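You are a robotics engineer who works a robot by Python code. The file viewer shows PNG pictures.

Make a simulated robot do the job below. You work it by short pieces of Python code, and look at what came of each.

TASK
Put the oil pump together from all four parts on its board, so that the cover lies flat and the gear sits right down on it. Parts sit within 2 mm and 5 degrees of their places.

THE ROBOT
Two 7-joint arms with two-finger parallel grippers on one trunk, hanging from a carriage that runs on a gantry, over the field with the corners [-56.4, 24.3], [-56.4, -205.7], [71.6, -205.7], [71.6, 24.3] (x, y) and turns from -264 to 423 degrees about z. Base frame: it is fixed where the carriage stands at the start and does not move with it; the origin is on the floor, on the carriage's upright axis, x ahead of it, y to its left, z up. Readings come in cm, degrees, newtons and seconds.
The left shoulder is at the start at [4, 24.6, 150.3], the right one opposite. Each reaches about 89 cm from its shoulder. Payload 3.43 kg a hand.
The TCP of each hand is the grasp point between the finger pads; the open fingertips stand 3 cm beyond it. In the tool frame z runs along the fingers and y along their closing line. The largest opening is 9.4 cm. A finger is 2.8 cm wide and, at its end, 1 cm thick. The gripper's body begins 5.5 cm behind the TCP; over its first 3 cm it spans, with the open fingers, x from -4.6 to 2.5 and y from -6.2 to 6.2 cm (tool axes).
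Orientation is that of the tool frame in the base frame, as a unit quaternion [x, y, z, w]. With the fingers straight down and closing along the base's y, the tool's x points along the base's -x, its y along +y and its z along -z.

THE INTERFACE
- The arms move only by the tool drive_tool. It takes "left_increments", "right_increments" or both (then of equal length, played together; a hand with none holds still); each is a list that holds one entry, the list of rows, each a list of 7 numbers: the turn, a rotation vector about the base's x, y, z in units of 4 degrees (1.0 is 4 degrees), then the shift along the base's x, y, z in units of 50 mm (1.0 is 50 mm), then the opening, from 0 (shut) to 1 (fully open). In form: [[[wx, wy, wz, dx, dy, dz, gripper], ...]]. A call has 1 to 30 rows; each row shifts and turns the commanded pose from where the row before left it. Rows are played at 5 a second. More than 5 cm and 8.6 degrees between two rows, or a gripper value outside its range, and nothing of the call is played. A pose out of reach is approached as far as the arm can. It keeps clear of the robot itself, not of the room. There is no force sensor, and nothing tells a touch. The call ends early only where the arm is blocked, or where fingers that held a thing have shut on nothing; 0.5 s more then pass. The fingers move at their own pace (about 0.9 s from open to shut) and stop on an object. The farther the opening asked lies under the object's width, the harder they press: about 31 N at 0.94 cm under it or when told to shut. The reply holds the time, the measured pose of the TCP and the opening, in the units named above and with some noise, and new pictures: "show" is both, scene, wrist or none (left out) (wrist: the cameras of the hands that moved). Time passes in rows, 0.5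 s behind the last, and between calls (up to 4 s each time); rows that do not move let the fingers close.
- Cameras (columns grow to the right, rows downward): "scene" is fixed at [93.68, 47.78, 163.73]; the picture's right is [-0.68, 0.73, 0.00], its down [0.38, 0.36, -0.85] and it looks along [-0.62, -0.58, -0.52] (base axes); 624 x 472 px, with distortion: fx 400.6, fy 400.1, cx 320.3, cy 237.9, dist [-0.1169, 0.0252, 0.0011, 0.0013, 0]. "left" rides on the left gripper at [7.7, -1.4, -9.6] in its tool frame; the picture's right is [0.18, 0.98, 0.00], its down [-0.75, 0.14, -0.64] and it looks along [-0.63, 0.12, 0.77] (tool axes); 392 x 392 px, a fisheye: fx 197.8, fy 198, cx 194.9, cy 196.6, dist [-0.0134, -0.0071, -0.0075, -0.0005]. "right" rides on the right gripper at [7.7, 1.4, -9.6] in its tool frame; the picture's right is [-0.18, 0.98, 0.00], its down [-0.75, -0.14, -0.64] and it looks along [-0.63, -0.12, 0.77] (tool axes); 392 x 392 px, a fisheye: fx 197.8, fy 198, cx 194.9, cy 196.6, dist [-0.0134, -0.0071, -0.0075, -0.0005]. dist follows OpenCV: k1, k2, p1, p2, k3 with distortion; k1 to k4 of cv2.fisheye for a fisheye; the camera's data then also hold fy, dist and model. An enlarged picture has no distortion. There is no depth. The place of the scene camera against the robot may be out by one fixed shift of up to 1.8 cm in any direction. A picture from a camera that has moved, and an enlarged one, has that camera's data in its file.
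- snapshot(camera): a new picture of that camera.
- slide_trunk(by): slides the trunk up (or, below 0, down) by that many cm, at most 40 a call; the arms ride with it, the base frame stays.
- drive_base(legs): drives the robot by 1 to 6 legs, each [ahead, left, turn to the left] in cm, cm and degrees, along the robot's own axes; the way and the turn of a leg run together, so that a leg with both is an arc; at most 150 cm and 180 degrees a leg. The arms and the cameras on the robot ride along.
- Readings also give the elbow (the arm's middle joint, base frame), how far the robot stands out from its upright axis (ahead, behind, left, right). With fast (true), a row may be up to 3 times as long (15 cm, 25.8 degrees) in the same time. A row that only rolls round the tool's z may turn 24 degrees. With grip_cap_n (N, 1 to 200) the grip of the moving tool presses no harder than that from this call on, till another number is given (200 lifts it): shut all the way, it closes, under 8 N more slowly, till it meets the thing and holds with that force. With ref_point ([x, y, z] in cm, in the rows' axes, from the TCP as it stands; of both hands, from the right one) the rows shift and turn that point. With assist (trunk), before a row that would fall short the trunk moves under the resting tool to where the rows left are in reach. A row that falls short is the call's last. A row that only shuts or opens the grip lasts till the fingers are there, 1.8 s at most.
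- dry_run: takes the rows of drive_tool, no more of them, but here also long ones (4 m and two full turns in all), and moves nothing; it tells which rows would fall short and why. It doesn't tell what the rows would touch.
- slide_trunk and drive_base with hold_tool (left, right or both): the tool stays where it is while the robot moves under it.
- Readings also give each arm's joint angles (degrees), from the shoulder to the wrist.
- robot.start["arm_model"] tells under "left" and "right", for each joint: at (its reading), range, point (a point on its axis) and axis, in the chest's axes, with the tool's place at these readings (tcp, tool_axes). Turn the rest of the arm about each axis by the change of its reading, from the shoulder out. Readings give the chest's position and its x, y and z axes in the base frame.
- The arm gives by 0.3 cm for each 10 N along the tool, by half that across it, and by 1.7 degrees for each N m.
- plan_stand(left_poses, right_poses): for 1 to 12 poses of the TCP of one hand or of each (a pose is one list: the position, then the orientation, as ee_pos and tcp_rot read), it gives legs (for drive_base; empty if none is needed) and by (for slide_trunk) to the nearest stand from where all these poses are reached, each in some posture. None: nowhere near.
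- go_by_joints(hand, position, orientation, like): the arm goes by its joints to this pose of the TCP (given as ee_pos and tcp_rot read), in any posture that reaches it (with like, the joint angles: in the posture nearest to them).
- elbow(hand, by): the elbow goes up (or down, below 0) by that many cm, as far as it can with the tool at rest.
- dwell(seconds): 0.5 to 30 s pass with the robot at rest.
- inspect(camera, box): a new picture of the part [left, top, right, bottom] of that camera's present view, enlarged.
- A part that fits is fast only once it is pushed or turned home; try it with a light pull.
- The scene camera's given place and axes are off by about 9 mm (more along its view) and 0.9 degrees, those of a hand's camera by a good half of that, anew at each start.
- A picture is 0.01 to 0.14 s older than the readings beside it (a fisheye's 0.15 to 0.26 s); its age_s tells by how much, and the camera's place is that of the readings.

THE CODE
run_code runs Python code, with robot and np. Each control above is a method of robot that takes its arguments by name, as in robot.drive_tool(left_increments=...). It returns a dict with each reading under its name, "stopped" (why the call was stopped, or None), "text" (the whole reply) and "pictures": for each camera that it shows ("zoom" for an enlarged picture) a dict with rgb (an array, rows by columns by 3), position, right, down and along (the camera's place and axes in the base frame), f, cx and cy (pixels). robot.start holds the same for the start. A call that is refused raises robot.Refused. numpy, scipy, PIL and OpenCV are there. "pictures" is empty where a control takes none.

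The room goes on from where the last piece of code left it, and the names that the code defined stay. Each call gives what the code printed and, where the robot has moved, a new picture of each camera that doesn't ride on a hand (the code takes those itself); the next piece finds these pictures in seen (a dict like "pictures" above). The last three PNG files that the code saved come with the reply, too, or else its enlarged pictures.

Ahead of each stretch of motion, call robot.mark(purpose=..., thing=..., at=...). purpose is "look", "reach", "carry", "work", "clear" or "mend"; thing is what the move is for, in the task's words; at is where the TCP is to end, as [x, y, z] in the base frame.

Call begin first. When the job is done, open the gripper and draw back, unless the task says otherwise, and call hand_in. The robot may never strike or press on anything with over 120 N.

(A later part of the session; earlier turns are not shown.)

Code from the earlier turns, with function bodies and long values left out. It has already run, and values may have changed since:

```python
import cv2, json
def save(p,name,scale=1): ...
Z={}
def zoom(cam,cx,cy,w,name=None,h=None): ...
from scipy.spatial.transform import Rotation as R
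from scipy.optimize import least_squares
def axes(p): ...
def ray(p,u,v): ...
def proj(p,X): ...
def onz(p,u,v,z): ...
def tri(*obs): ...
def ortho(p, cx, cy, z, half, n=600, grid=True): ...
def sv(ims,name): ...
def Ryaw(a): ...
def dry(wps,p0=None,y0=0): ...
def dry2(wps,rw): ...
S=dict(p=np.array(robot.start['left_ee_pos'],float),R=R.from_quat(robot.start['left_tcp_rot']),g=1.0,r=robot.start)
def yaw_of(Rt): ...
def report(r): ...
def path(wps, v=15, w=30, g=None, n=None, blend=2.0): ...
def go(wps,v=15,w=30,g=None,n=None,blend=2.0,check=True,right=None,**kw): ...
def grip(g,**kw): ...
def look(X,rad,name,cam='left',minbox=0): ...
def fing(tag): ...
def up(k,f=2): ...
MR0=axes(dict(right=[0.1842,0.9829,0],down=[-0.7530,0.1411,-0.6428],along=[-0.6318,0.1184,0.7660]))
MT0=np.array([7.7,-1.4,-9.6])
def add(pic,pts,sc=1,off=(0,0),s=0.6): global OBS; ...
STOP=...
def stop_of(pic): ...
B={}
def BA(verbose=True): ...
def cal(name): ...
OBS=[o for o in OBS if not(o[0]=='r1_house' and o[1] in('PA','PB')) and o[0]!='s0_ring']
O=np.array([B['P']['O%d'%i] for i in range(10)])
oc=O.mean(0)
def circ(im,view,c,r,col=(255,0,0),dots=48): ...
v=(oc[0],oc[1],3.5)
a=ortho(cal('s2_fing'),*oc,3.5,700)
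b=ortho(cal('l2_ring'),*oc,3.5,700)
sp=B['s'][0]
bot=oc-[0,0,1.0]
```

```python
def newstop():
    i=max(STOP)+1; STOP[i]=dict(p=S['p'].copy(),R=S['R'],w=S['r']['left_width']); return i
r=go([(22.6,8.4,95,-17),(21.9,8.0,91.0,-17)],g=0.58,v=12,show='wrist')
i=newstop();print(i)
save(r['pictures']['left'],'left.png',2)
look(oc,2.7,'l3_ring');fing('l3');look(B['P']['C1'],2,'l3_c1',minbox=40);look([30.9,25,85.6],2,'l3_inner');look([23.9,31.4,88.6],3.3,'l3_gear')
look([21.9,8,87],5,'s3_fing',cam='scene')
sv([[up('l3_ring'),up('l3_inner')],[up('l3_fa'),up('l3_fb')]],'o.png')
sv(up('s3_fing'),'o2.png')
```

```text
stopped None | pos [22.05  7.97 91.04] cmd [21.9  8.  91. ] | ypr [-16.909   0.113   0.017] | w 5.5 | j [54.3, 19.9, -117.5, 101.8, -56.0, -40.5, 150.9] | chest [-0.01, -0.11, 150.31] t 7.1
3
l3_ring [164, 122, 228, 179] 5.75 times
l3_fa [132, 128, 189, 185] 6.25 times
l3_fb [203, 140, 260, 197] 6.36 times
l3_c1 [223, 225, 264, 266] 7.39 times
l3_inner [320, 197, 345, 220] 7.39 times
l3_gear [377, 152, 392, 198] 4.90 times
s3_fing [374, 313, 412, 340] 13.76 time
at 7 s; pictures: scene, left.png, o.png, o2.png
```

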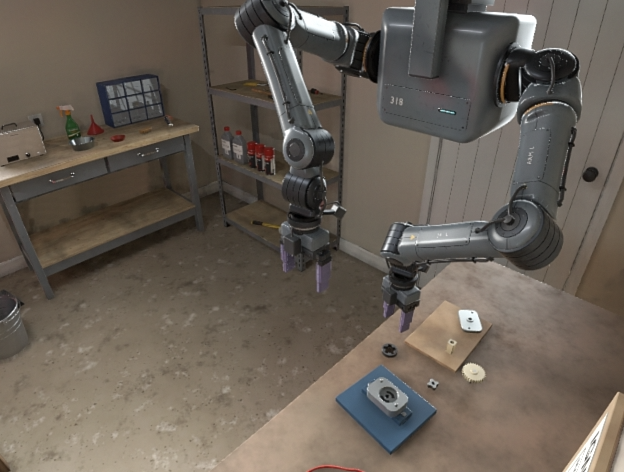

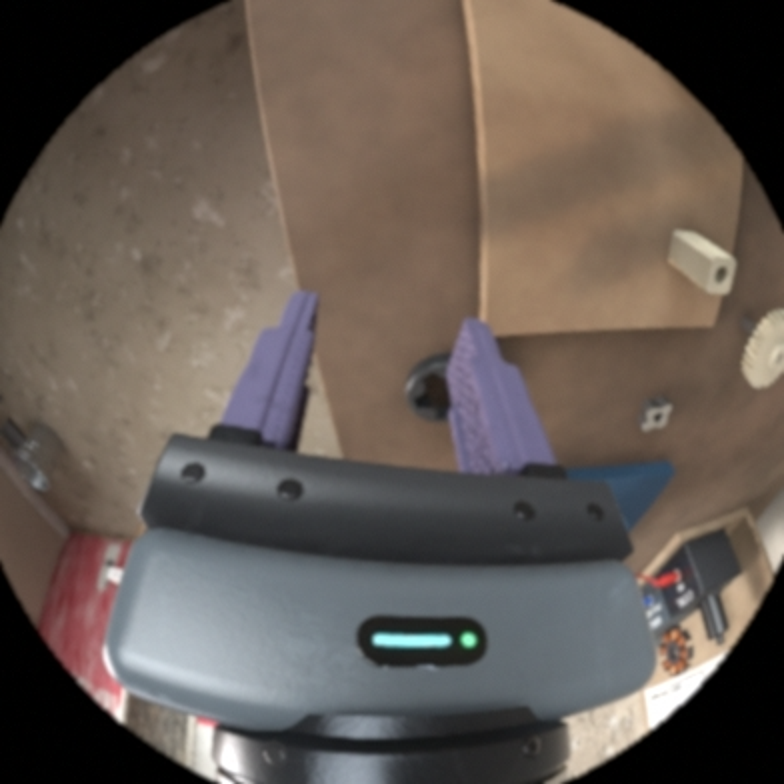

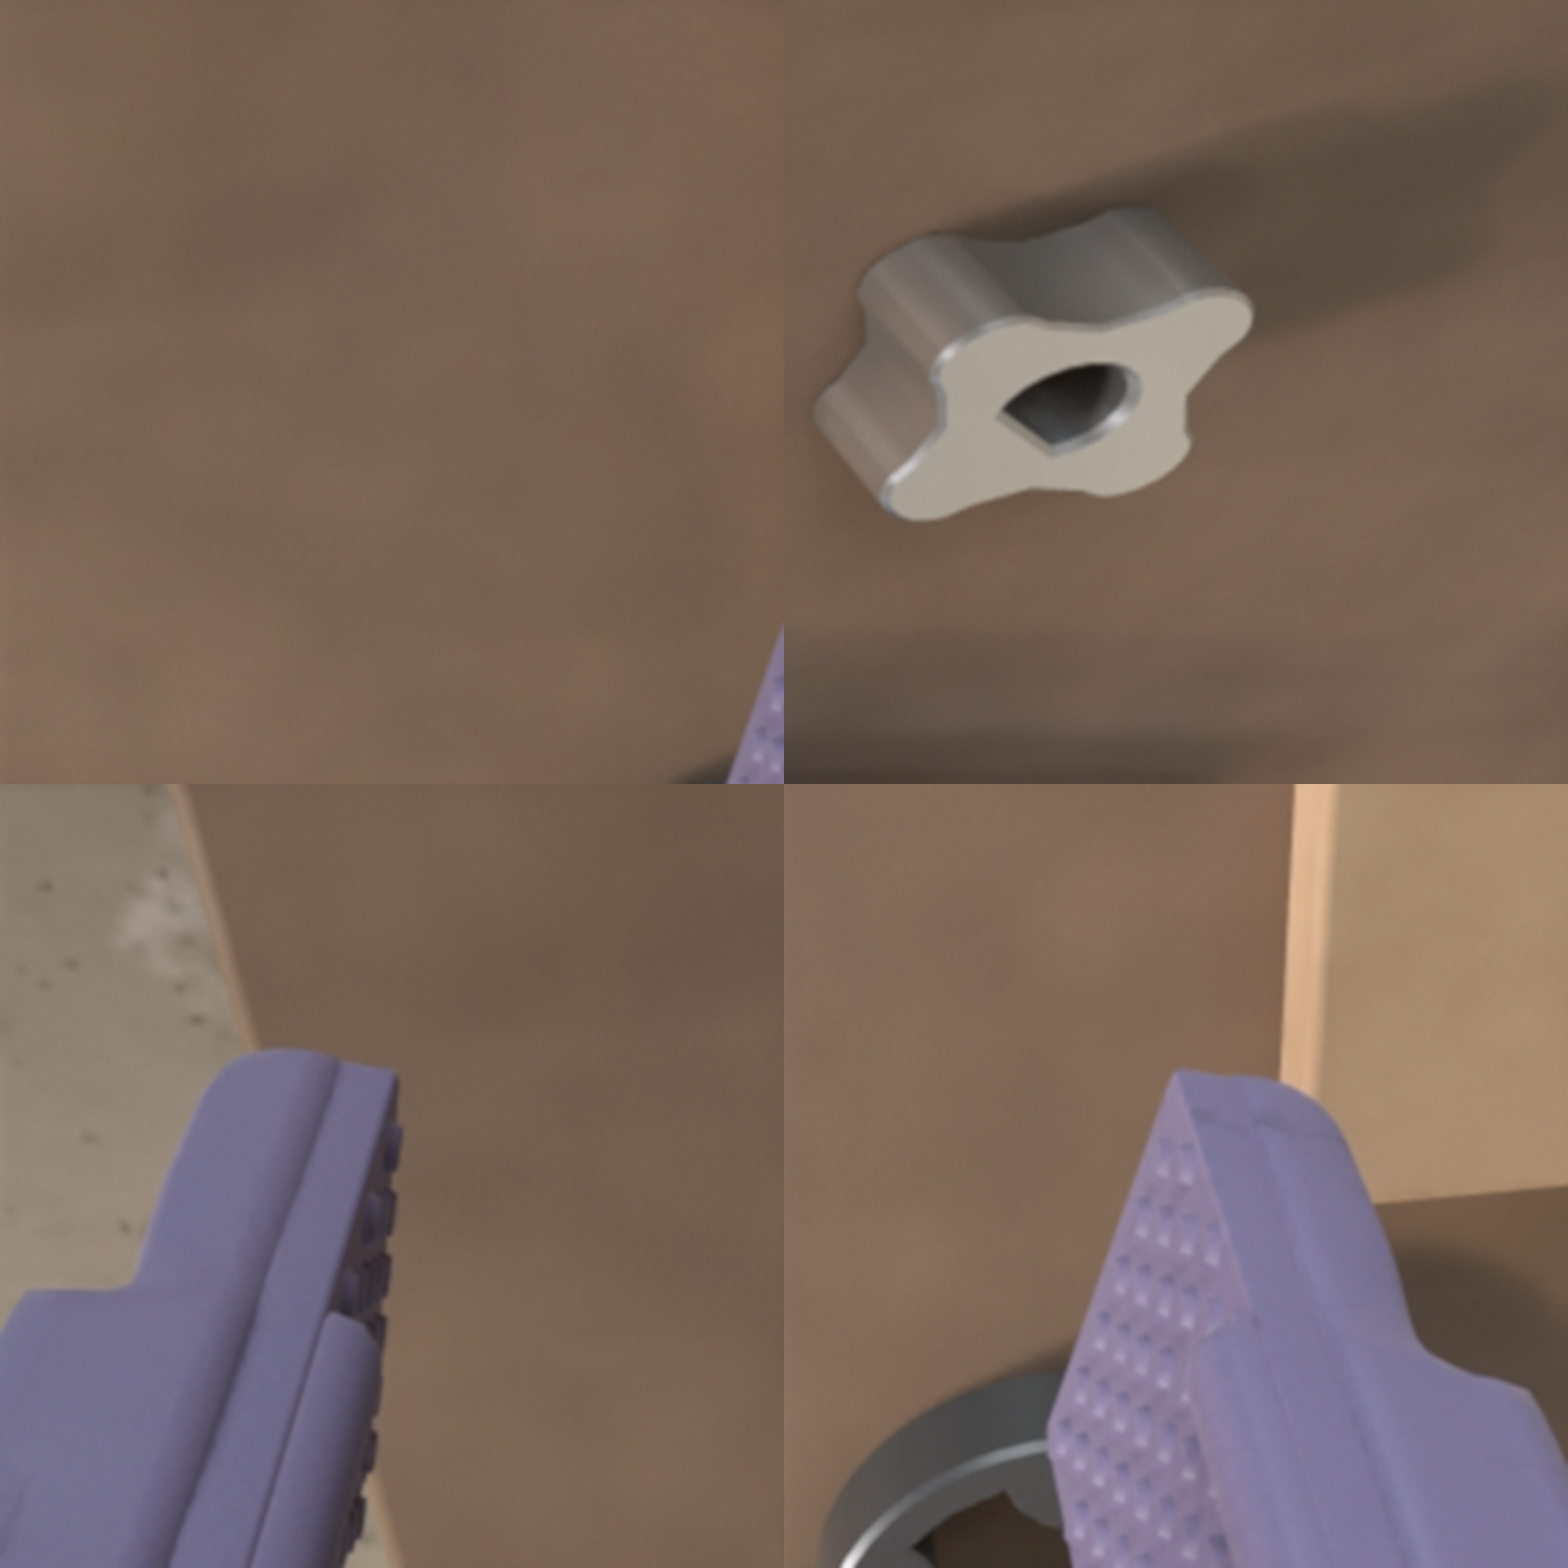

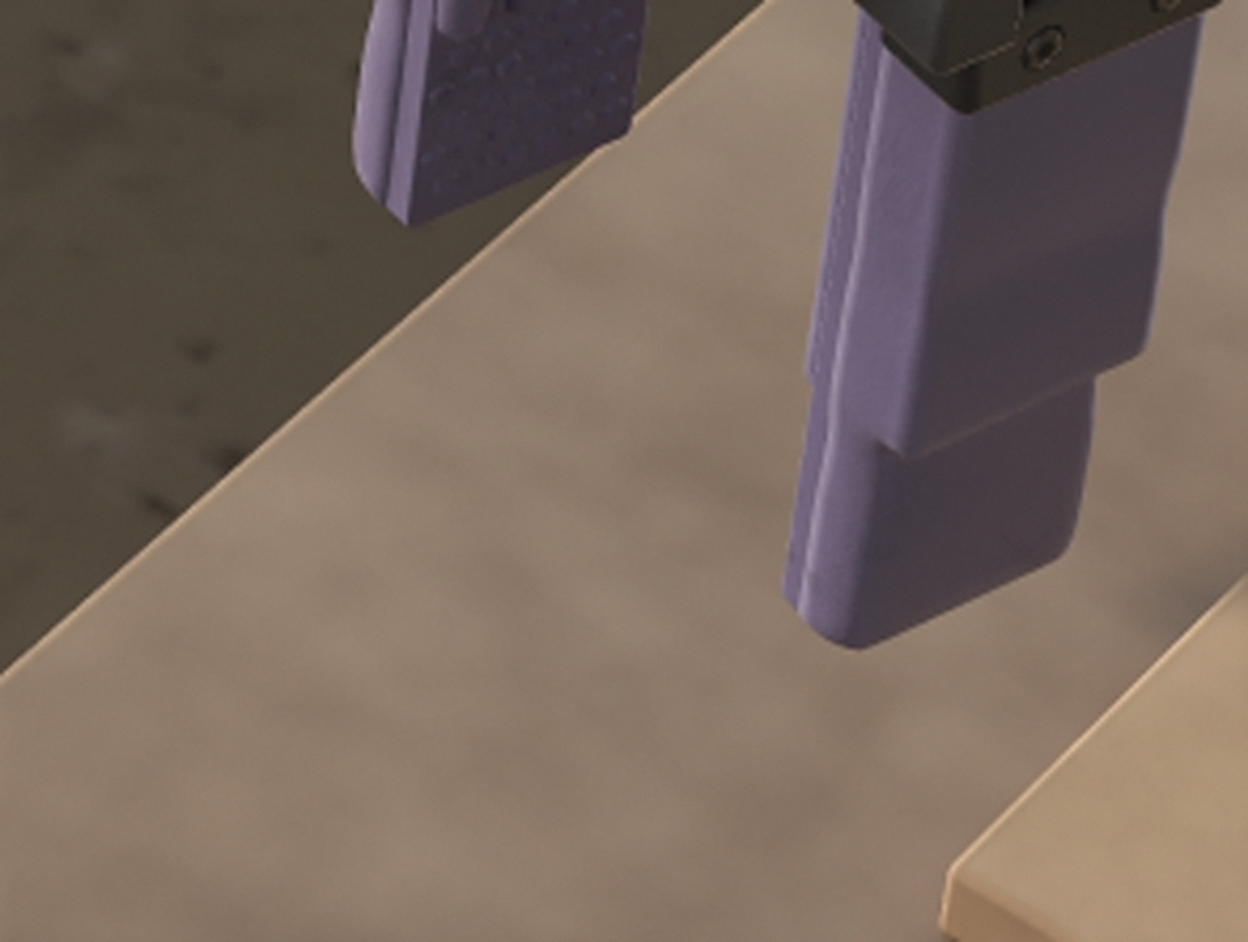

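```python
Z['l3_full']=dict(robot.snapshot(camera='left')['pictures']['left'],cmd=S['p'].copy(),Rc=S['R'])
c=onz(cal('l3_full'),217,195,85.7);print(c)
look(c,2.9,'l3_ring');look(c+[0,1,0],4,'s3_ring',cam='scene');look(c,3.5,'r3_ring',cam='right')
sv([up('l3_ring'),up('r3_ring')],'o.png');sv(up('s3_ring'),'o2.png')
```

```text
[26.831  9.879 85.7  ]
l3_ring [190, 170, 249, 216] 6.44 times
s3_ring [375, 333, 407, 356] 13.76 time
r3_ring [237, 0, 276, 25] 1.08 times
at 7 s; pictures: o.png, o2.png
```

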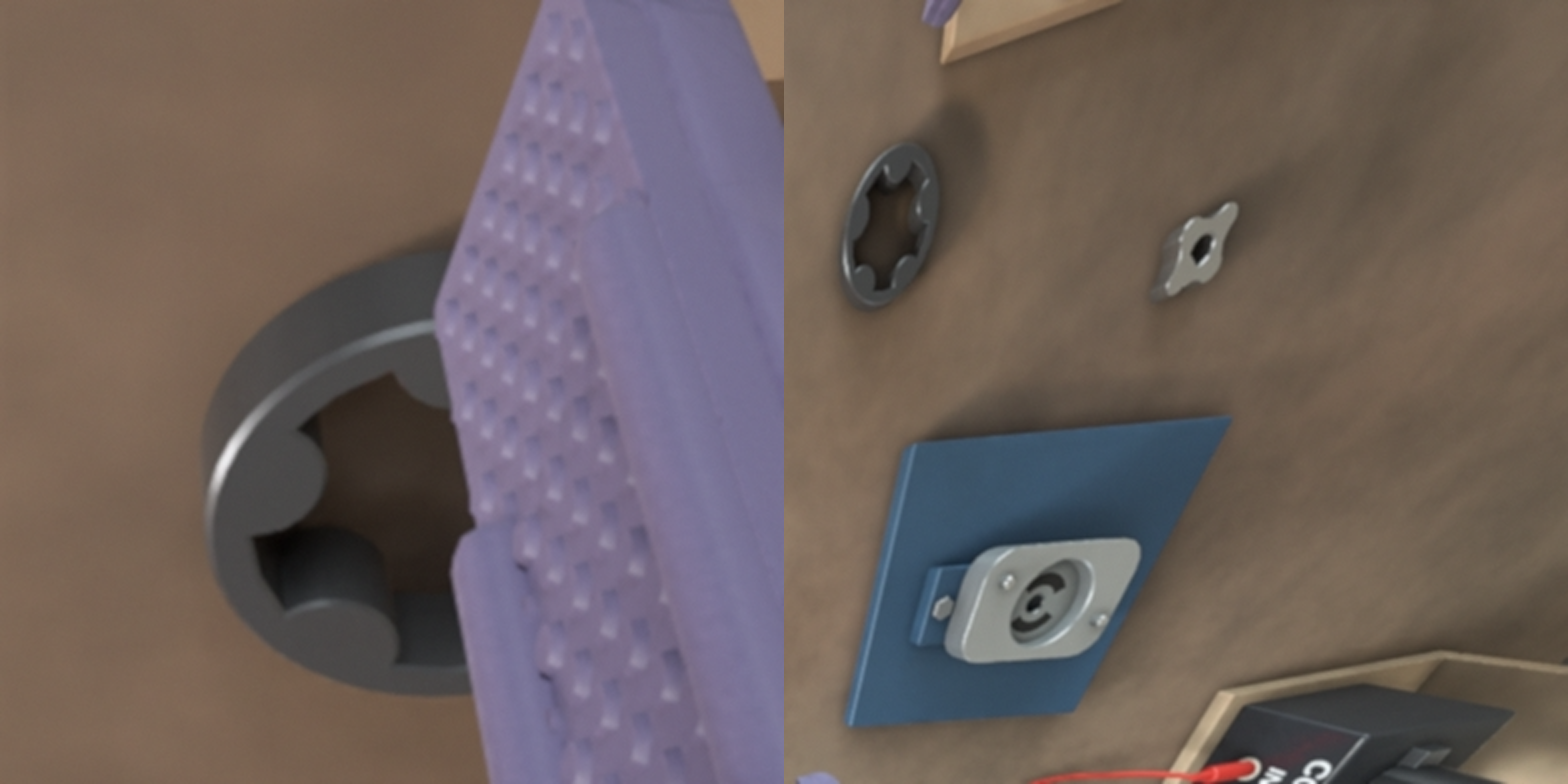

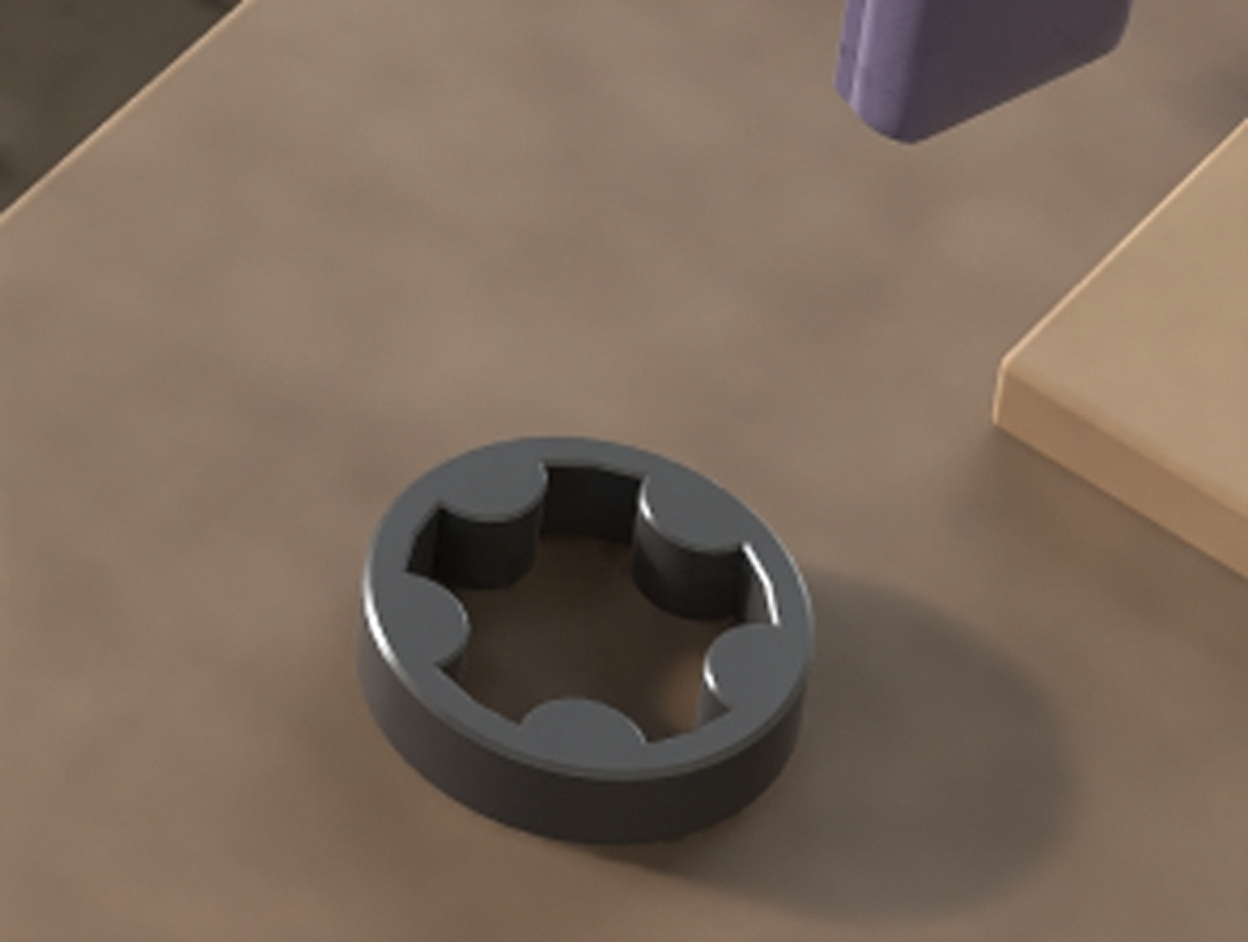

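```python
add('s3_ring',dict(N9=(543,461),N0=(644,476),N1=(743,541),N2=(780,623),N3=(733,708),N4=(645,743),N5=(520,724),N6=(435,664),N7=(406,572),N8=(440,503)),2,s=1)
add('l3_ring',dict(N0=(392,371),N9=(297,428),N8=(251,536),N7=(284,612),N6=(394,665)),2,s=0.8)
add('s3_fing',{'f--':(411,227),'f+-':(630,133)},2,s=1)
add('l3_fa',{'f+-':(398,1073-784)},2,s=1);add('l3_fb',{'f++':(1176-784,1069-784),'f-+':(1046-784,1436-784)},2,s=1)
add('l3_inner',dict(D1=(1000-784,412),D2=(1052-784,451)),2,s=1.5)
BA()
O=np.array([B['P']['O%d'%i] for i in range(10)]);print('old',O.mean(0))
zt=np.mean([B['P'][k][2] for k in B['P'] if k[0]=='N'])
N=np.array([onz(cal(o[0]),o[2],o[3],zt) for o in sorted([o for o in OBS if o[0]=='s3_ring'],key=lambda o:o[1])]);nc=N.mean(0)
ang=np.degrees(np.arctan2(*(N-nc)[:,1::-1].T));print(nc,np.linalg.norm(N-nc,axis=1),ang)
v=(nc[0],nc[1],3.5)
sv([circ(ortho(cal(k),*nc,3.5,700),v,nc,2.03) for k in ['s3_ring','l3_ring']],'o.png')
```

```text
rms 0.8563190358516806 mount [ 0.324 -0.031 -0.66  -0.136  0.137 -0.034] sd [0.048 0.06  0.045 0.191 0.155 0.114]
scene [-0.159 -0.795  0.416  0.018 -0.547 -0.202] right [ 0.506  0.148 -0.408  0.07  -0.342 -0.078] a,d [1.378 0.076] [0.007 0.013]
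 stop 0 [-0.016 -0.013  0.037  0.033 -0.128 -0.07 ]
 stop 1 [-0.045 -0.031  0.023  0.005  0.034 -0.023]
 stop 2 [ 0.053  0.017  0.025 -0.049  0.012  0.11 ]
 stop 3 [-0.016  0.026 -0.07  -0.119  0.242  0.09 ]
{'C1': [35.06, 12.74, 86.24], 'C2': [37.27, 29.52, 86.24], 'D1': [31.03, 24.61, 85.55], 'D2': [31.5, 25.17, 85.56], 'K1': [42.56, 19.2, 88.97], 'K2': [42.99, 19.62, 88.99], 'K3': [43.3, 21.13, 88.95], 'K4': [43.08, 21.68, 88.96], 'K5': [44.36, 18.96, 89.0], 'K6': [44.06, 19.49, 88.98], 'K7': [44.15, 21.02, 88.96], 'K8': [44.51, 21.49, 88.97], 'N0': [26.83, 10.29, 84.93], 'N6': [30.12, 10.21, 85.0], 'N7': [29.38, 9.29, 84.97], 'N8': [28.46, 9.05, 84.97], 'N9': [27.33, 9.49, 84.95], 'O0': [20.25, 7.65, 85.73], 'O1': [20.43, 8.78, 85.75], 'O2': [21.1, 9.48, 85.7], 'O3': [22.24, 9.65, 85.71], 'O4': [23.08, 9.24, 85.69], 'O5': [23.64, 8.24, 85.75], 'O6': [23.5, 7.29, 85.74], 'O7': [22.7, 6.46, 85.73], 'O8': [21.76, 6.28, 85.7], 'O9': [20.73, 6.8, 85.74], 'PA': [41.89, 17.26, 90.68], 'PB': [44.94, 23.32, 90.66]}
big [('s0_inner', 'D1', array([ 2. , -0.2])), ('l1_fa', 'f+-', array([-2.,  0.])), ('s3_ring', 'N7', array([-4.1, -1. ])), ('s3_ring', 'N8', array([-3. , -0.9])), ('s3_fing', 'f--', array([2.4, 4.6])), ('s3_fing', 'f+-', array([2.4, 1.8])), ('l3_inner', 'D1', array([-2.2,  0.3]))]
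old [21.942  7.985 85.724]
[28.485 10.818 84.962] [1.709 1.718 1.765 1.733 1.736 1.713 1.719 1.698 1.721 1.737] [-163.366  157.58   123.484   83.913   51.481   12.79   -20.967  -59.435  -91.887 -131.43 ]
at 7 s; pictures: o.png
```

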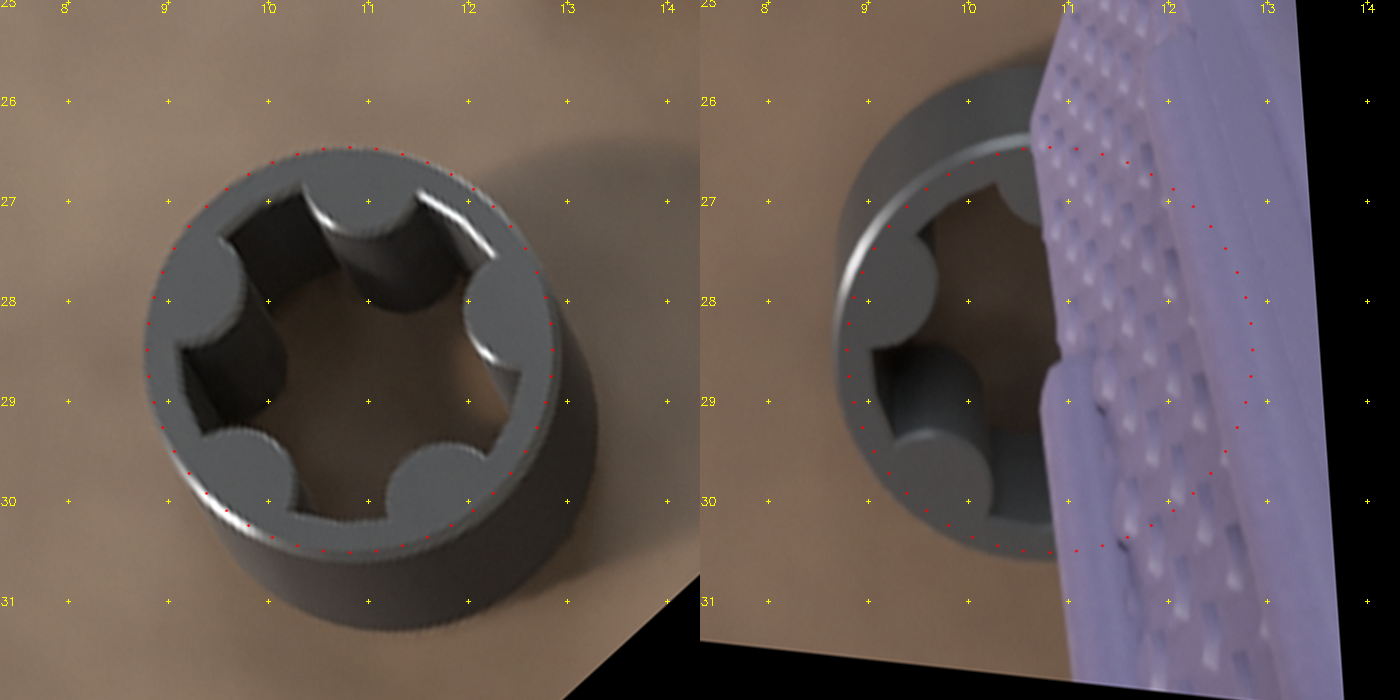

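```python
print(Z['l3_ring']['age_s'],Z['s3_ring']['age_s'])
for k in ['s3_ring','l3_ring']:
    print(k,[onz(cal(o[0]),o[2],o[3],85.7)[:2] for o in OBS if o[0]==k and o[1]=='N8'])
r=robot.dwell(seconds=1.0);S['r']=r;report(r)
Z['l3_ringold']=Z['l3_ring'];Z['s3_ringold']=Z['s3_ring']
look([28.5,10.8,85.7],4,'l3_ring');look([28.5,10.8,85.7],5,'s3_ring',cam='scene')
look([21.9,8,87],5,'s3_fing2',cam='scene');look([30.9,25,85.6],2,'l3_inner2')
sv([[ortho(cal(k),28.5,10.8,85.7,4,700) for k in ['s3_ringold','l3_ringold']],[ortho(cal(k),28.5,10.8,85.7,4,700) for k in ['s3_ring','l3_ring']]],'o.png')
```

```text
0.213 0.044
s3_ring [array([29.035,  9.451])]
l3_ring [array([27.809,  9.026])]
stopped None | pos [22.04  7.98 91.04] cmd [21.9  8.  91. ] | ypr [-16.909   0.113   0.017] | w 5.5 | j [54.3, 20.0, -117.5, 101.9, -55.9, -40.5, 150.9] | chest [-0.01, -0.11, 150.31] t 8.3
l3_ring [191, 174, 266, 232] 4.94 times
s3_ring [368, 333, 407, 363] 13.76 time
s3_fing2 [374, 313, 412, 340] 13.76 time
l3_inner2 [320, 197, 345, 220] 7.39 times
at 8 s; pictures: scene, o.png
```

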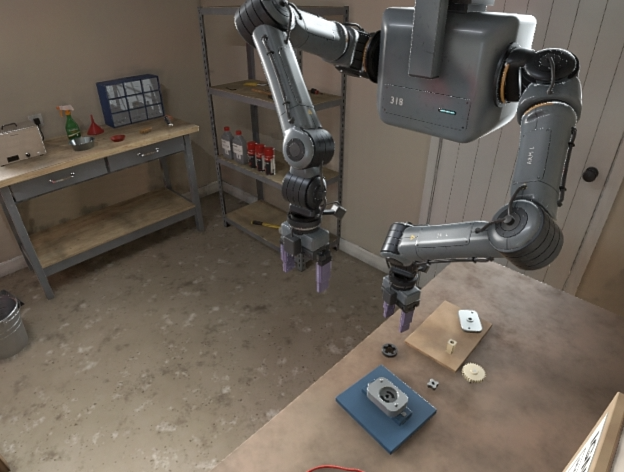

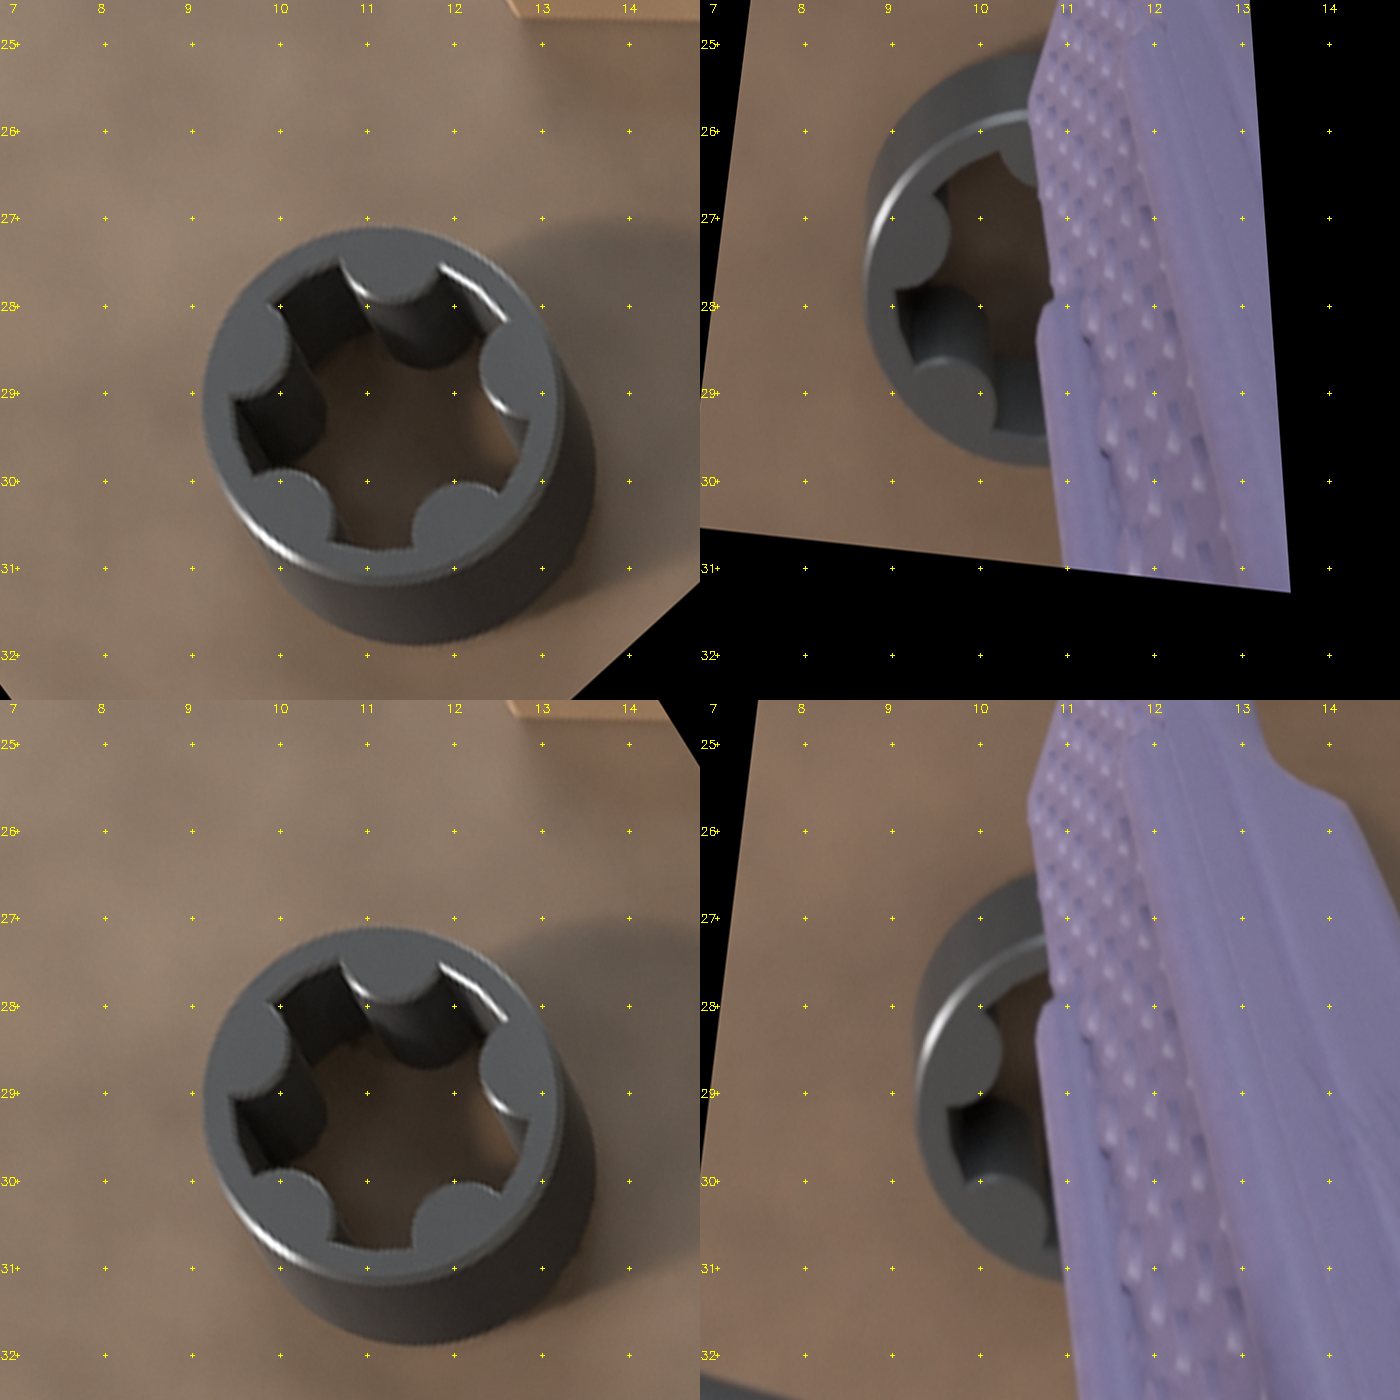

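```python
def gray(k): return cv2.cvtColor(np.ascontiguousarray(Z[k]['rgb']),cv2.COLOR_RGB2GRAY).astype(np.float32)
def shift(a,b):
    W=np.eye(2,3,dtype=np.float32);cc,W=cv2.findTransformECC(gray(a),gray(b),W,cv2.MOTION_TRANSLATION);return W[:,2],cc
print(shift('l3_inner','l3_inner2'),shift('s3_fing','s3_fing2'))
look([24.4,12.7,85.6],1.5,'l3_b1',minbox=40);look([24.2,27.6,85.6],1.5,'l3_b2',minbox=40);look([37.25,29.5,86.3],1.5,'l3_c2',minbox=40)
look([24.2,27.6,85.6],1.5,'s3_b2',cam='scene',minbox=40);look([37.25,29.5,86.3],1.5,'s3_c2',cam='scene',minbox=40)
sv([up('l3_ring'),up('l3_inner2')],'o.png')
sv([np.vstack([up('l3_b2',1),up('l3_c2',1),np.zeros((158,392,3),np.uint8)]),np.vstack([up('s3_b2',1),up('s3_c2',1)])],'o2.png')
```

```text
(array([-1.315,  1.646], dtype=float32), 0.9966784138744947) (array([ 0.279, -0.164], dtype=float32), 0.9981502674020251)
l3_b1 [228, 151, 269, 192] 7.39 times
l3_b2 [342, 144, 383, 185] 3.17 times
l3_c2 [321, 217, 362, 258] 4.13 times
s3_b2 [433, 352, 474, 393] 10.65 time
s3_c2 [413, 389, 454, 430] 10.43 time
at 8 s; pictures: o.png, o2.png
```

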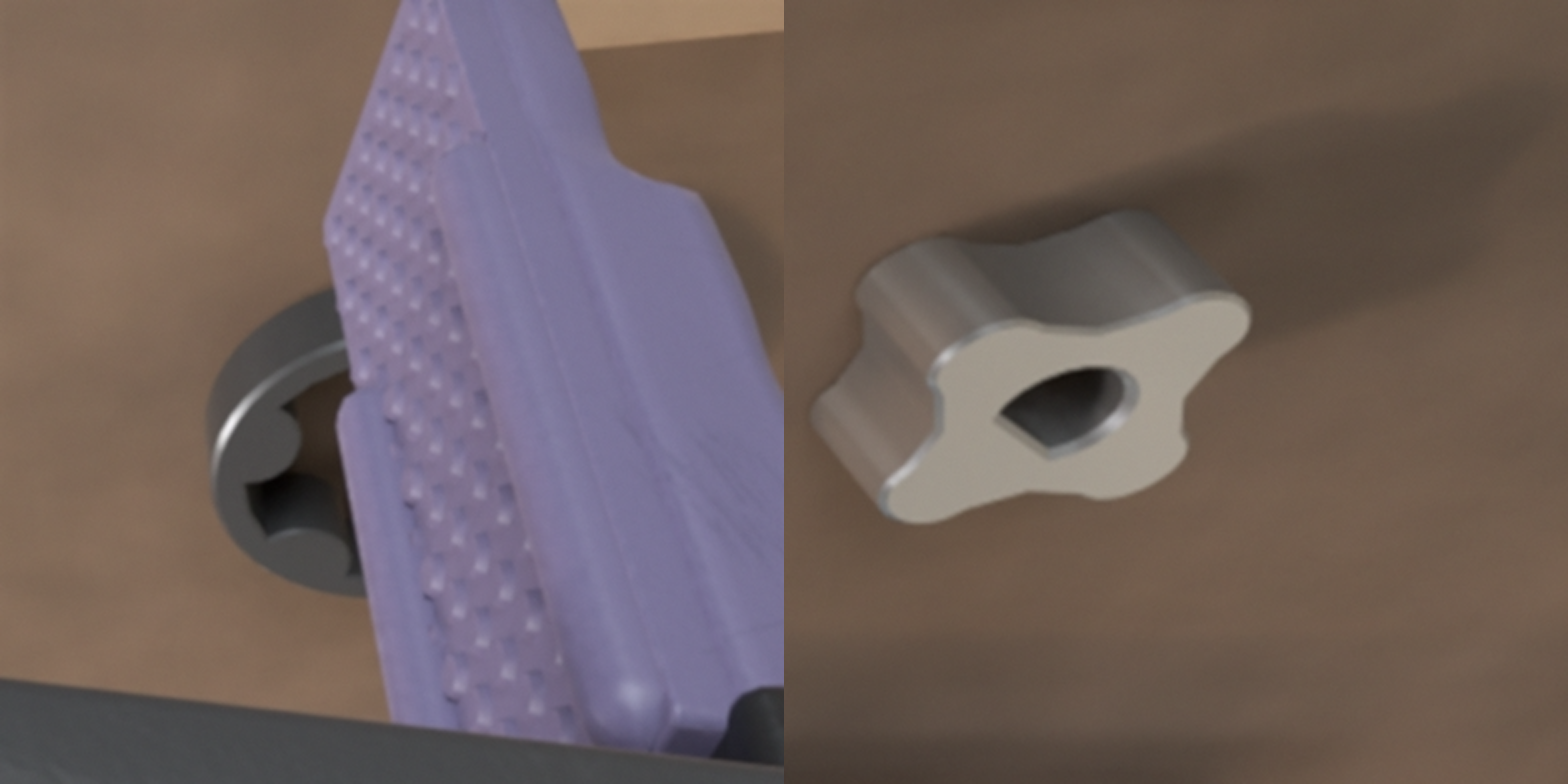

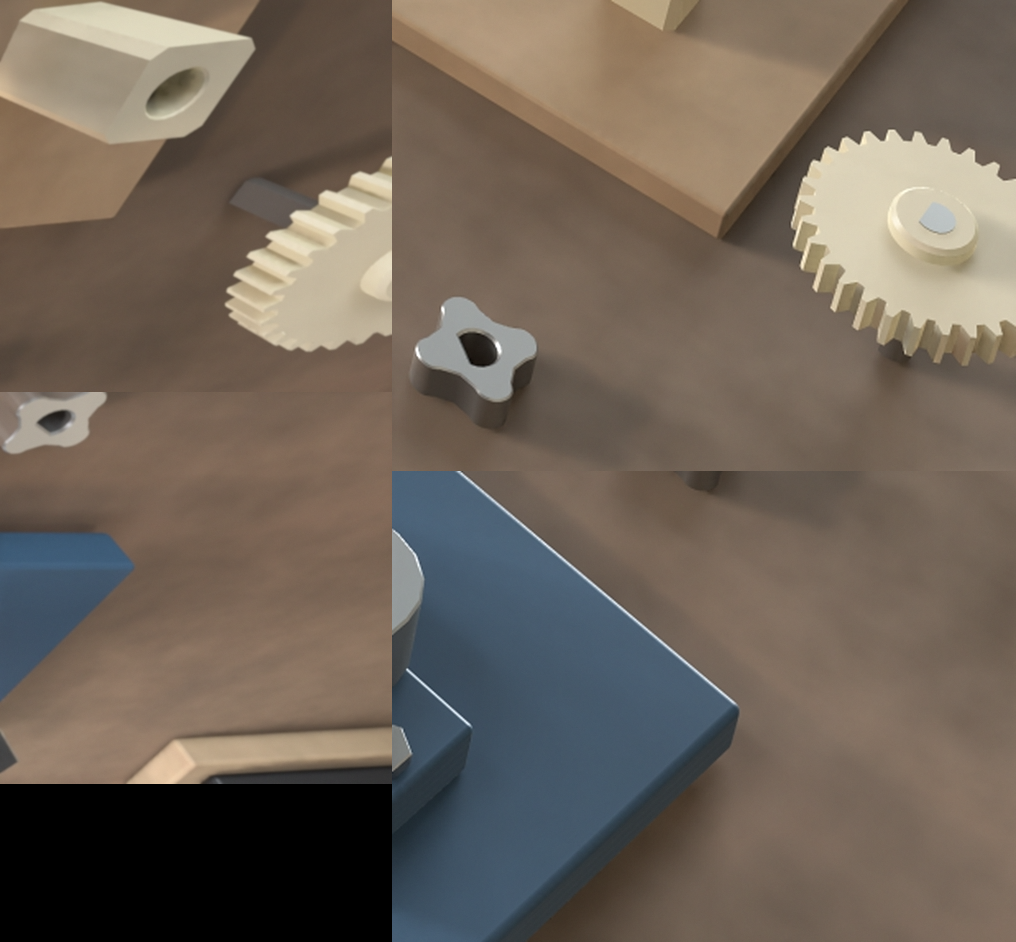

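```python
OBS=[(('s3_ringold',)+o[1:] if o[0]=='s3_ring' else o) for o in OBS if o[0] not in('l3_ring','l3_inner')]
add('l3_ring',dict(N9=(281,406),N8=(245,484),N7=(266,538),N6=(346,576)),2,s=0.8)
add('l3_inner2',dict(D1=(997-784,415),D2=(1049-784,454)),2,s=2)
add('l3_c2',dict(C2=(133,566-392)),s=2);add('s3_c2',dict(C2=(738-392,708-471)),s=2)
for k in list(B['P']):
    if k[0]=='N': del B['P'][k]
BA()
zt=np.mean([B['P'][k][2] for k in B['P'] if k[0]=='N'])
N=np.array([onz(cal(o[0]),o[2],o[3],zt) for o in sorted([o for o in OBS if o[0]=='s3_ringold'],key=lambda o:o[1])]);nc=N.mean(0)
ang=np.degrees(np.arctan2(*(N-nc)[:,1::-1].T));print(nc,np.linalg.norm(N-nc,axis=1),ang)
```

```text
rms 0.5426436346653744 mount [ 0.353 -0.095 -0.67  -0.318  0.059 -0.122] sd [0.046 0.059 0.042 0.188 0.147 0.111]
scene [-0.247 -1.265 -0.015  0.326 -0.312 -0.128] right [ 0.508  0.199 -0.369  0.117 -0.35  -0.021] a,d [1.38  0.079] [0.007 0.012]
 stop 0 [-0.023 -0.01   0.024  0.024  0.036 -0.034]
 stop 1 [-0.042 -0.008  0.024  0.012  0.061  0.001]
 stop 2 [ 0.074  0.031  0.002 -0.01  -0.051  0.076]
 stop 3 [-0.03  -0.013 -0.03  -0.09  -0.019  0.001]
{'C1': [35.08, 12.8, 86.34], 'C2': [37.29, 29.55, 86.29], 'D1': [31.04, 24.6, 85.72], 'D2': [31.51, 25.16, 85.73], 'K1': [42.54, 19.24, 89.09], 'K2': [42.97, 19.66, 89.11], 'K3': [43.27, 21.16, 89.07], 'K4': [43.04, 21.72, 89.09], 'K5': [44.33, 19.01, 89.12], 'K6': [44.03, 19.54, 89.1], 'K7': [44.11, 21.05, 89.09], 'K8': [44.48, 21.52, 89.09], 'N6': [30.75, 10.67, 85.86], 'N7': [30.01, 9.8, 85.85], 'N8': [29.12, 9.58, 85.87], 'N9': [28.02, 10.0, 85.85], 'O0': [20.33, 7.74, 85.86], 'O1': [20.51, 8.86, 85.88], 'O2': [21.17, 9.55, 85.83], 'O3': [22.3, 9.72, 85.83], 'O4': [23.13, 9.32, 85.8], 'O5': [23.69, 8.32, 85.85], 'O6': [23.55, 7.37, 85.84], 'O7':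 [22.76, 6.55, 85.83], 'O8': [21.83, 6.37, 85.8], 'O9': [20.8, 6.89, 85.85], 'PA': [41.87, 17.3, 90.78], 'PB': [44.9, 23.35, 90.78]}
big []
[29.155 11.258 85.858] [1.685 1.696 1.738 1.701 1.706 1.69  1.698 1.672 1.689 1.707] [-163.26   157.902  123.922   84.203   51.587   12.903  -20.658  -58.997  -91.565 -131.326]
at 8 s; pictures: none, as the robot has not moved
```

```python
_path=path
def path(wps,v=15,w=30,g=None,n=None,blend=2.0):
    rows,p,Rt,g1=_path(wps,v,w,g,n,blend)
    if len(rows)<30: rows.append([0.,0.,0.,0.,0.,0.,float(g1)])
    return rows,p,Rt,g1
robot.mark(purpose='reach',thing='outer rotor',at=[29.15,11.27,88.3])
r=go([(29.15,11.27,90.6,-10),(29.15,11.27,88.3,-10)],v=8,show='wrist')
i=newstop();print(i)
look(nc,2.8,'l4_ring');look(nc+[0,0,0.5],4,'s4_ring',cam='scene');look([30.9,25,85.7],2,'l4_inner');look([37.25,29.5,86.3],1.5,'l4_c2',minbox=30)
sv([up('l4_ring'),up('l4_inner')],'o.png');sv(up('s4_ring'),'o2.png')
```

```text
stopped None | pos [29.2  11.25 88.28] cmd [29.15 11.27 88.3 ] | ypr [-9.984  0.228  0.02 ] | w 5.5 | j [55.6, 23.7, -115.5, 91.9, -50.1, -32.3, 143.8] | chest [0.11, -0.08, 150.21] t 10.5
4
l4_ring [156, 135, 233, 201] 4.85 times
s4_ring [371, 336, 403, 361] 13.76 time
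l4_inner [319, 174, 351, 207] 6.50 times
l4_c2 [325, 220, 356, 251] 5.68 times
at 10 s; pictures: scene, o.png, o2.png
```

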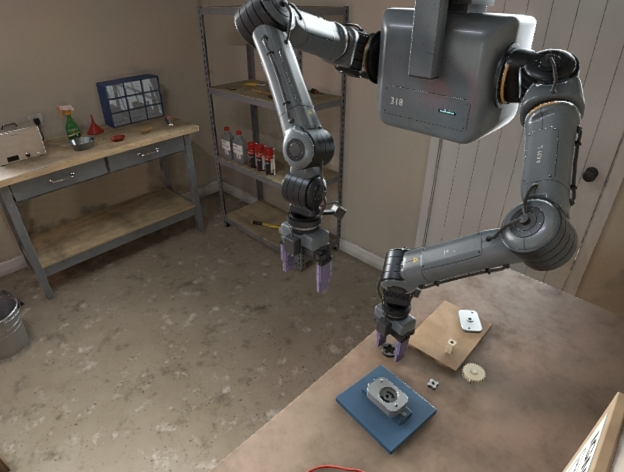

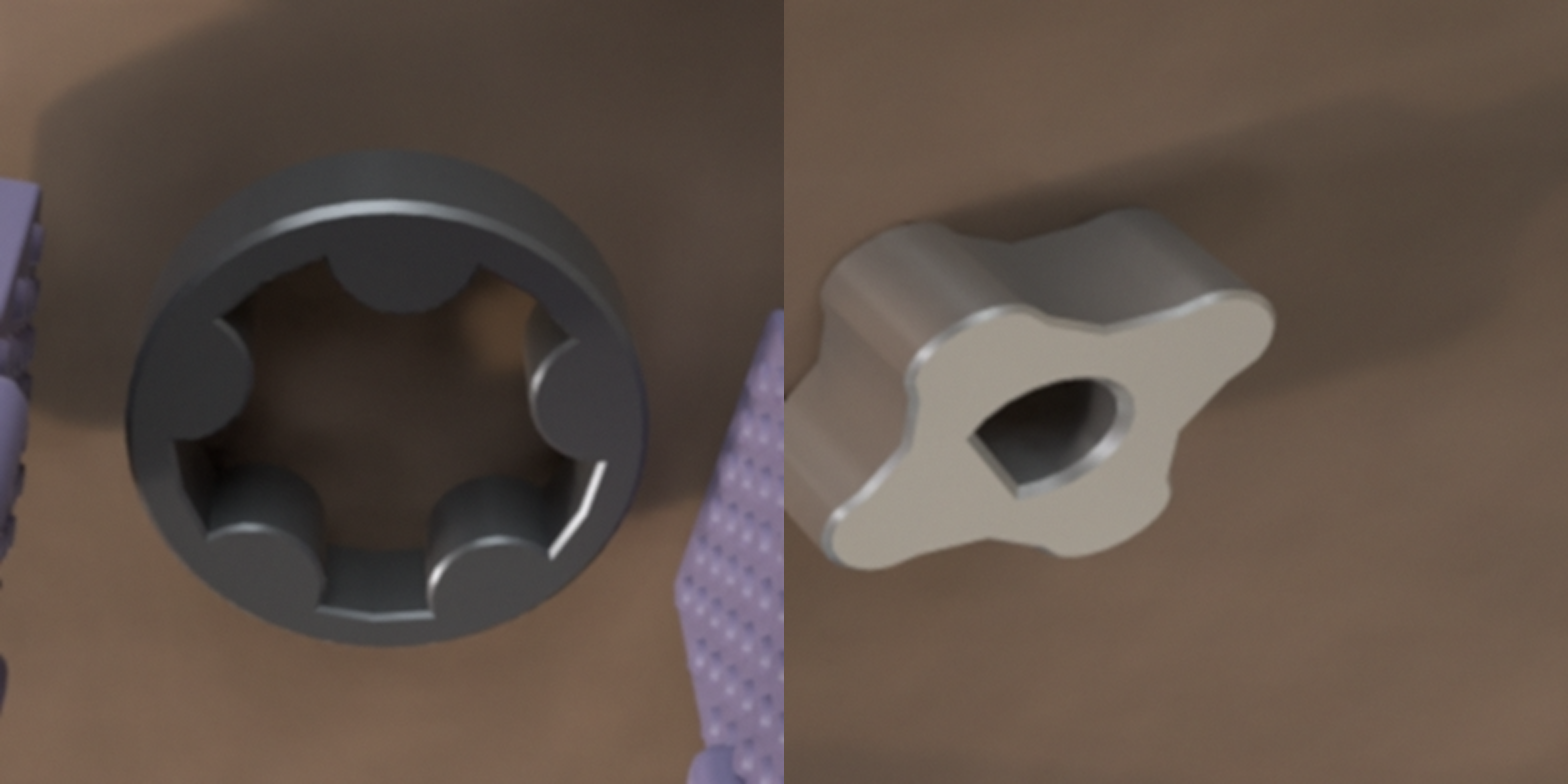

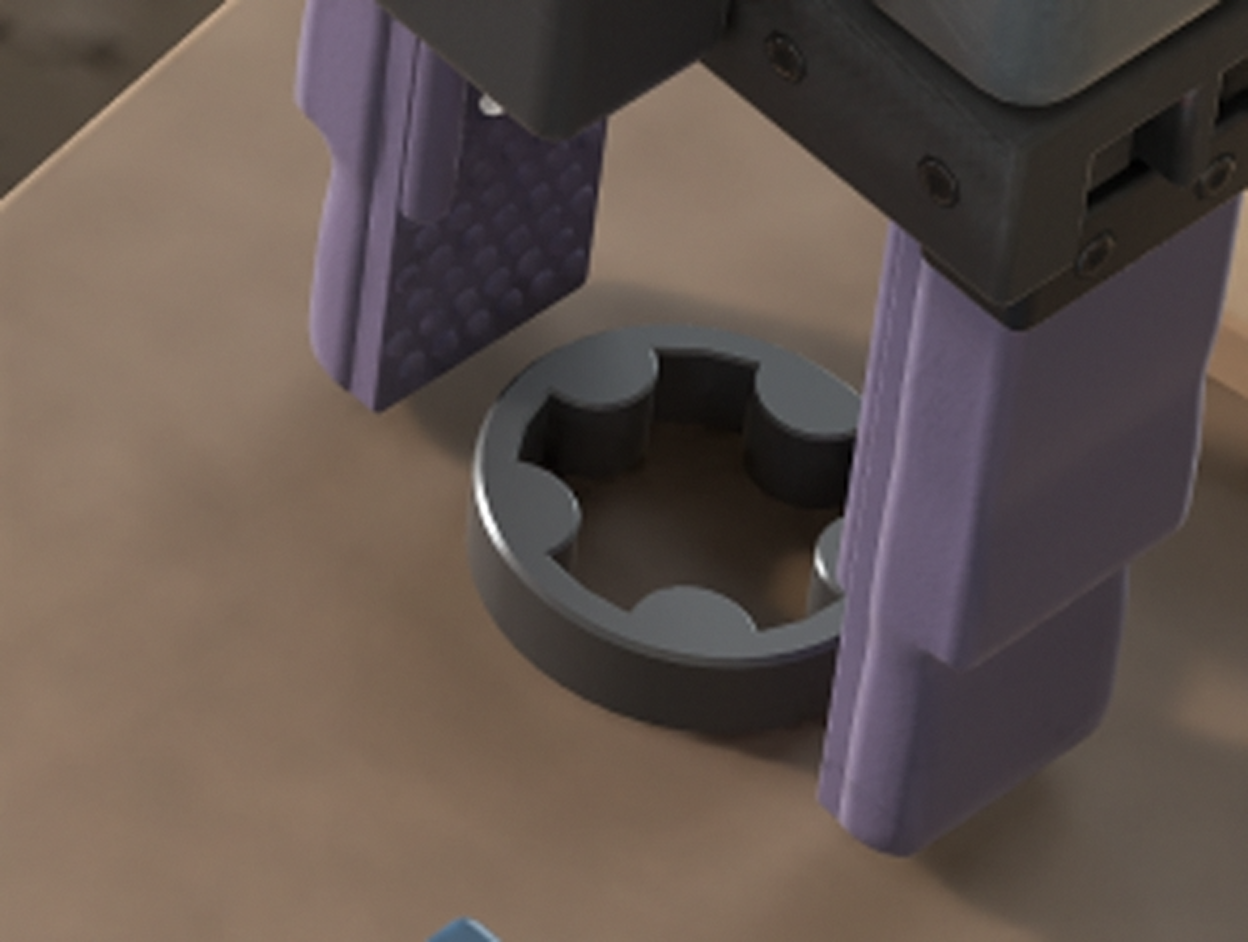

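```python
add('l4_ring',dict(N0=(325,254),N1=(480,262),N2=(580,340),N3=(606,461),N4=(553,559),N5=(433,620),N6=(315,611),N7=(205,538),N8=(171,439),N9=(213,317)),2,s=0.8)
add('l4_ring',{'f+-':(43,185),'f++':(776,309),'f-+':(674,588)},2,s=1)
add('s4_ring',{'f--':(378,413),'f+-':(586,286),'N9':(655,349),'N0':(757,364),'N8':(552,391),'N7':(518,459),'N6':(546,552),'N5':(630,612),'N4':(757,631)},2,s=1)
add('l4_inner',dict(D1=(970-784,438),D2=(1018-784,494)),2,s=2)
BA()
Nn=np.array([B['P']['N%d'%i] for i in range(10)]);nc=Nn.mean(0)
tp,tR=B['T'][4];print('ring in tool',(nc-tp)@tR,np.linalg.norm(Nn-nc,axis=1))
```

```text
rms 0.6368614836490716 mount [ 0.303 -0.147 -0.609 -0.483  0.093 -0.217] sd [0.04  0.053 0.036 0.17  0.136 0.1  ]
scene [-0.228 -1.085  0.19   0.274 -0.395 -0.108] right [ 0.541  0.232 -0.384  0.121 -0.36   0.007] a,d [1.373 0.061] [0.006 0.01 ]
 stop 0 [-0.022 -0.005  0.032 -0.006  0.062 -0.042]
 stop 1 [-0.035  0.004  0.036  0.014  0.069 -0.017]
 stop 2 [ 0.083  0.038  0.025 -0.013 -0.059  0.07 ]
 stop 3 [-0.021 -0.016 -0.025 -0.055 -0.027  0.019]
 stop 4 [-0.027 -0.023 -0.049  0.019 -0.029 -0.003]
{'C1': [35.12, 12.84, 86.33], 'C2': [37.32, 29.6, 86.29], 'D1': [31.08, 24.63, 85.71], 'D2': [31.54, 25.19, 85.72], 'K1': [42.57, 19.27, 89.09], 'K2': [42.99, 19.7, 89.1], 'K3': [43.29, 21.2, 89.06], 'K4': [43.07, 21.75, 89.08], 'K5': [44.36, 19.05, 89.11], 'K6': [44.06, 19.57, 89.09], 'K7': [44.14, 21.09, 89.08], 'K8': [44.5, 21.56, 89.08], 'N0': [27.53, 10.8, 85.82], 'N1': [27.58, 11.92, 85.83], 'N2': [28.2, 12.71, 85.84], 'N3': [29.3, 12.98, 85.81], 'N4': [30.23, 12.63, 85.85], 'N5': [30.85, 11.67, 85.88], 'N6': [30.77, 10.69, 85.85], 'N7': [30.03, 9.82, 85.85], 'N8': [29.12, 9.59, 85.84], 'N9': [28.03, 9.99, 85.84], 'O0': [20.41, 7.78, 85.91], 'O1': [20.58, 8.89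, 85.93], 'O2': [21.23, 9.59, 85.87], 'O3': [22.36, 9.75, 85.87], 'O4': [23.19, 9.35, 85.84], 'O5': [23.75, 8.36, 85.89], 'O6': [23.61, 7.41, 85.89], 'O7': [22.83, 6.59, 85.88], 'O8': [21.9, 6.41, 85.86], 'O9': [20.87, 6.94, 85.91], 'PA': [41.9, 17.33, 90.77], 'PB': [44.93, 23.38, 90.77]}
big [('s4_ring', 'f--', array([-2.1,  0.2])), ('s4_ring', 'f+-', array([-1.6, -2.9]))]
ring in tool [-0.032  0.037  2.411] [1.705 1.711 1.722 1.709 1.72  1.728 1.711 1.697 1.689 1.717]
at 10 s; pictures: none, as the robot has not moved
```

```python
r=grip(0.0,grip_cap_n=18)
i=newstop();print(i)
look(nc,2.8,'l5_ring');look(nc+[0,0,0.5],4,'s5_ring',cam='scene')
sv(up('l5_ring'),'o.png');sv(up('s5_ring'),'o2.png')
```

```text
stopped None | pos [29.2  11.26 88.27] cmd [29.15 11.27 88.3 ] | ypr [-9.984  0.228  0.02 ] | w 3.98 | j [55.6, 23.7, -115.6, 91.9, -50.1, -32.3, 143.8] | chest [0.11, -0.08, 150.21] t 11.6
5
l5_ring [156, 136, 233, 201] 4.86 times
s5_ring [371, 337, 403, 361] 13.76 time
at 12 s; pictures: scene, o.png, o2.png
```

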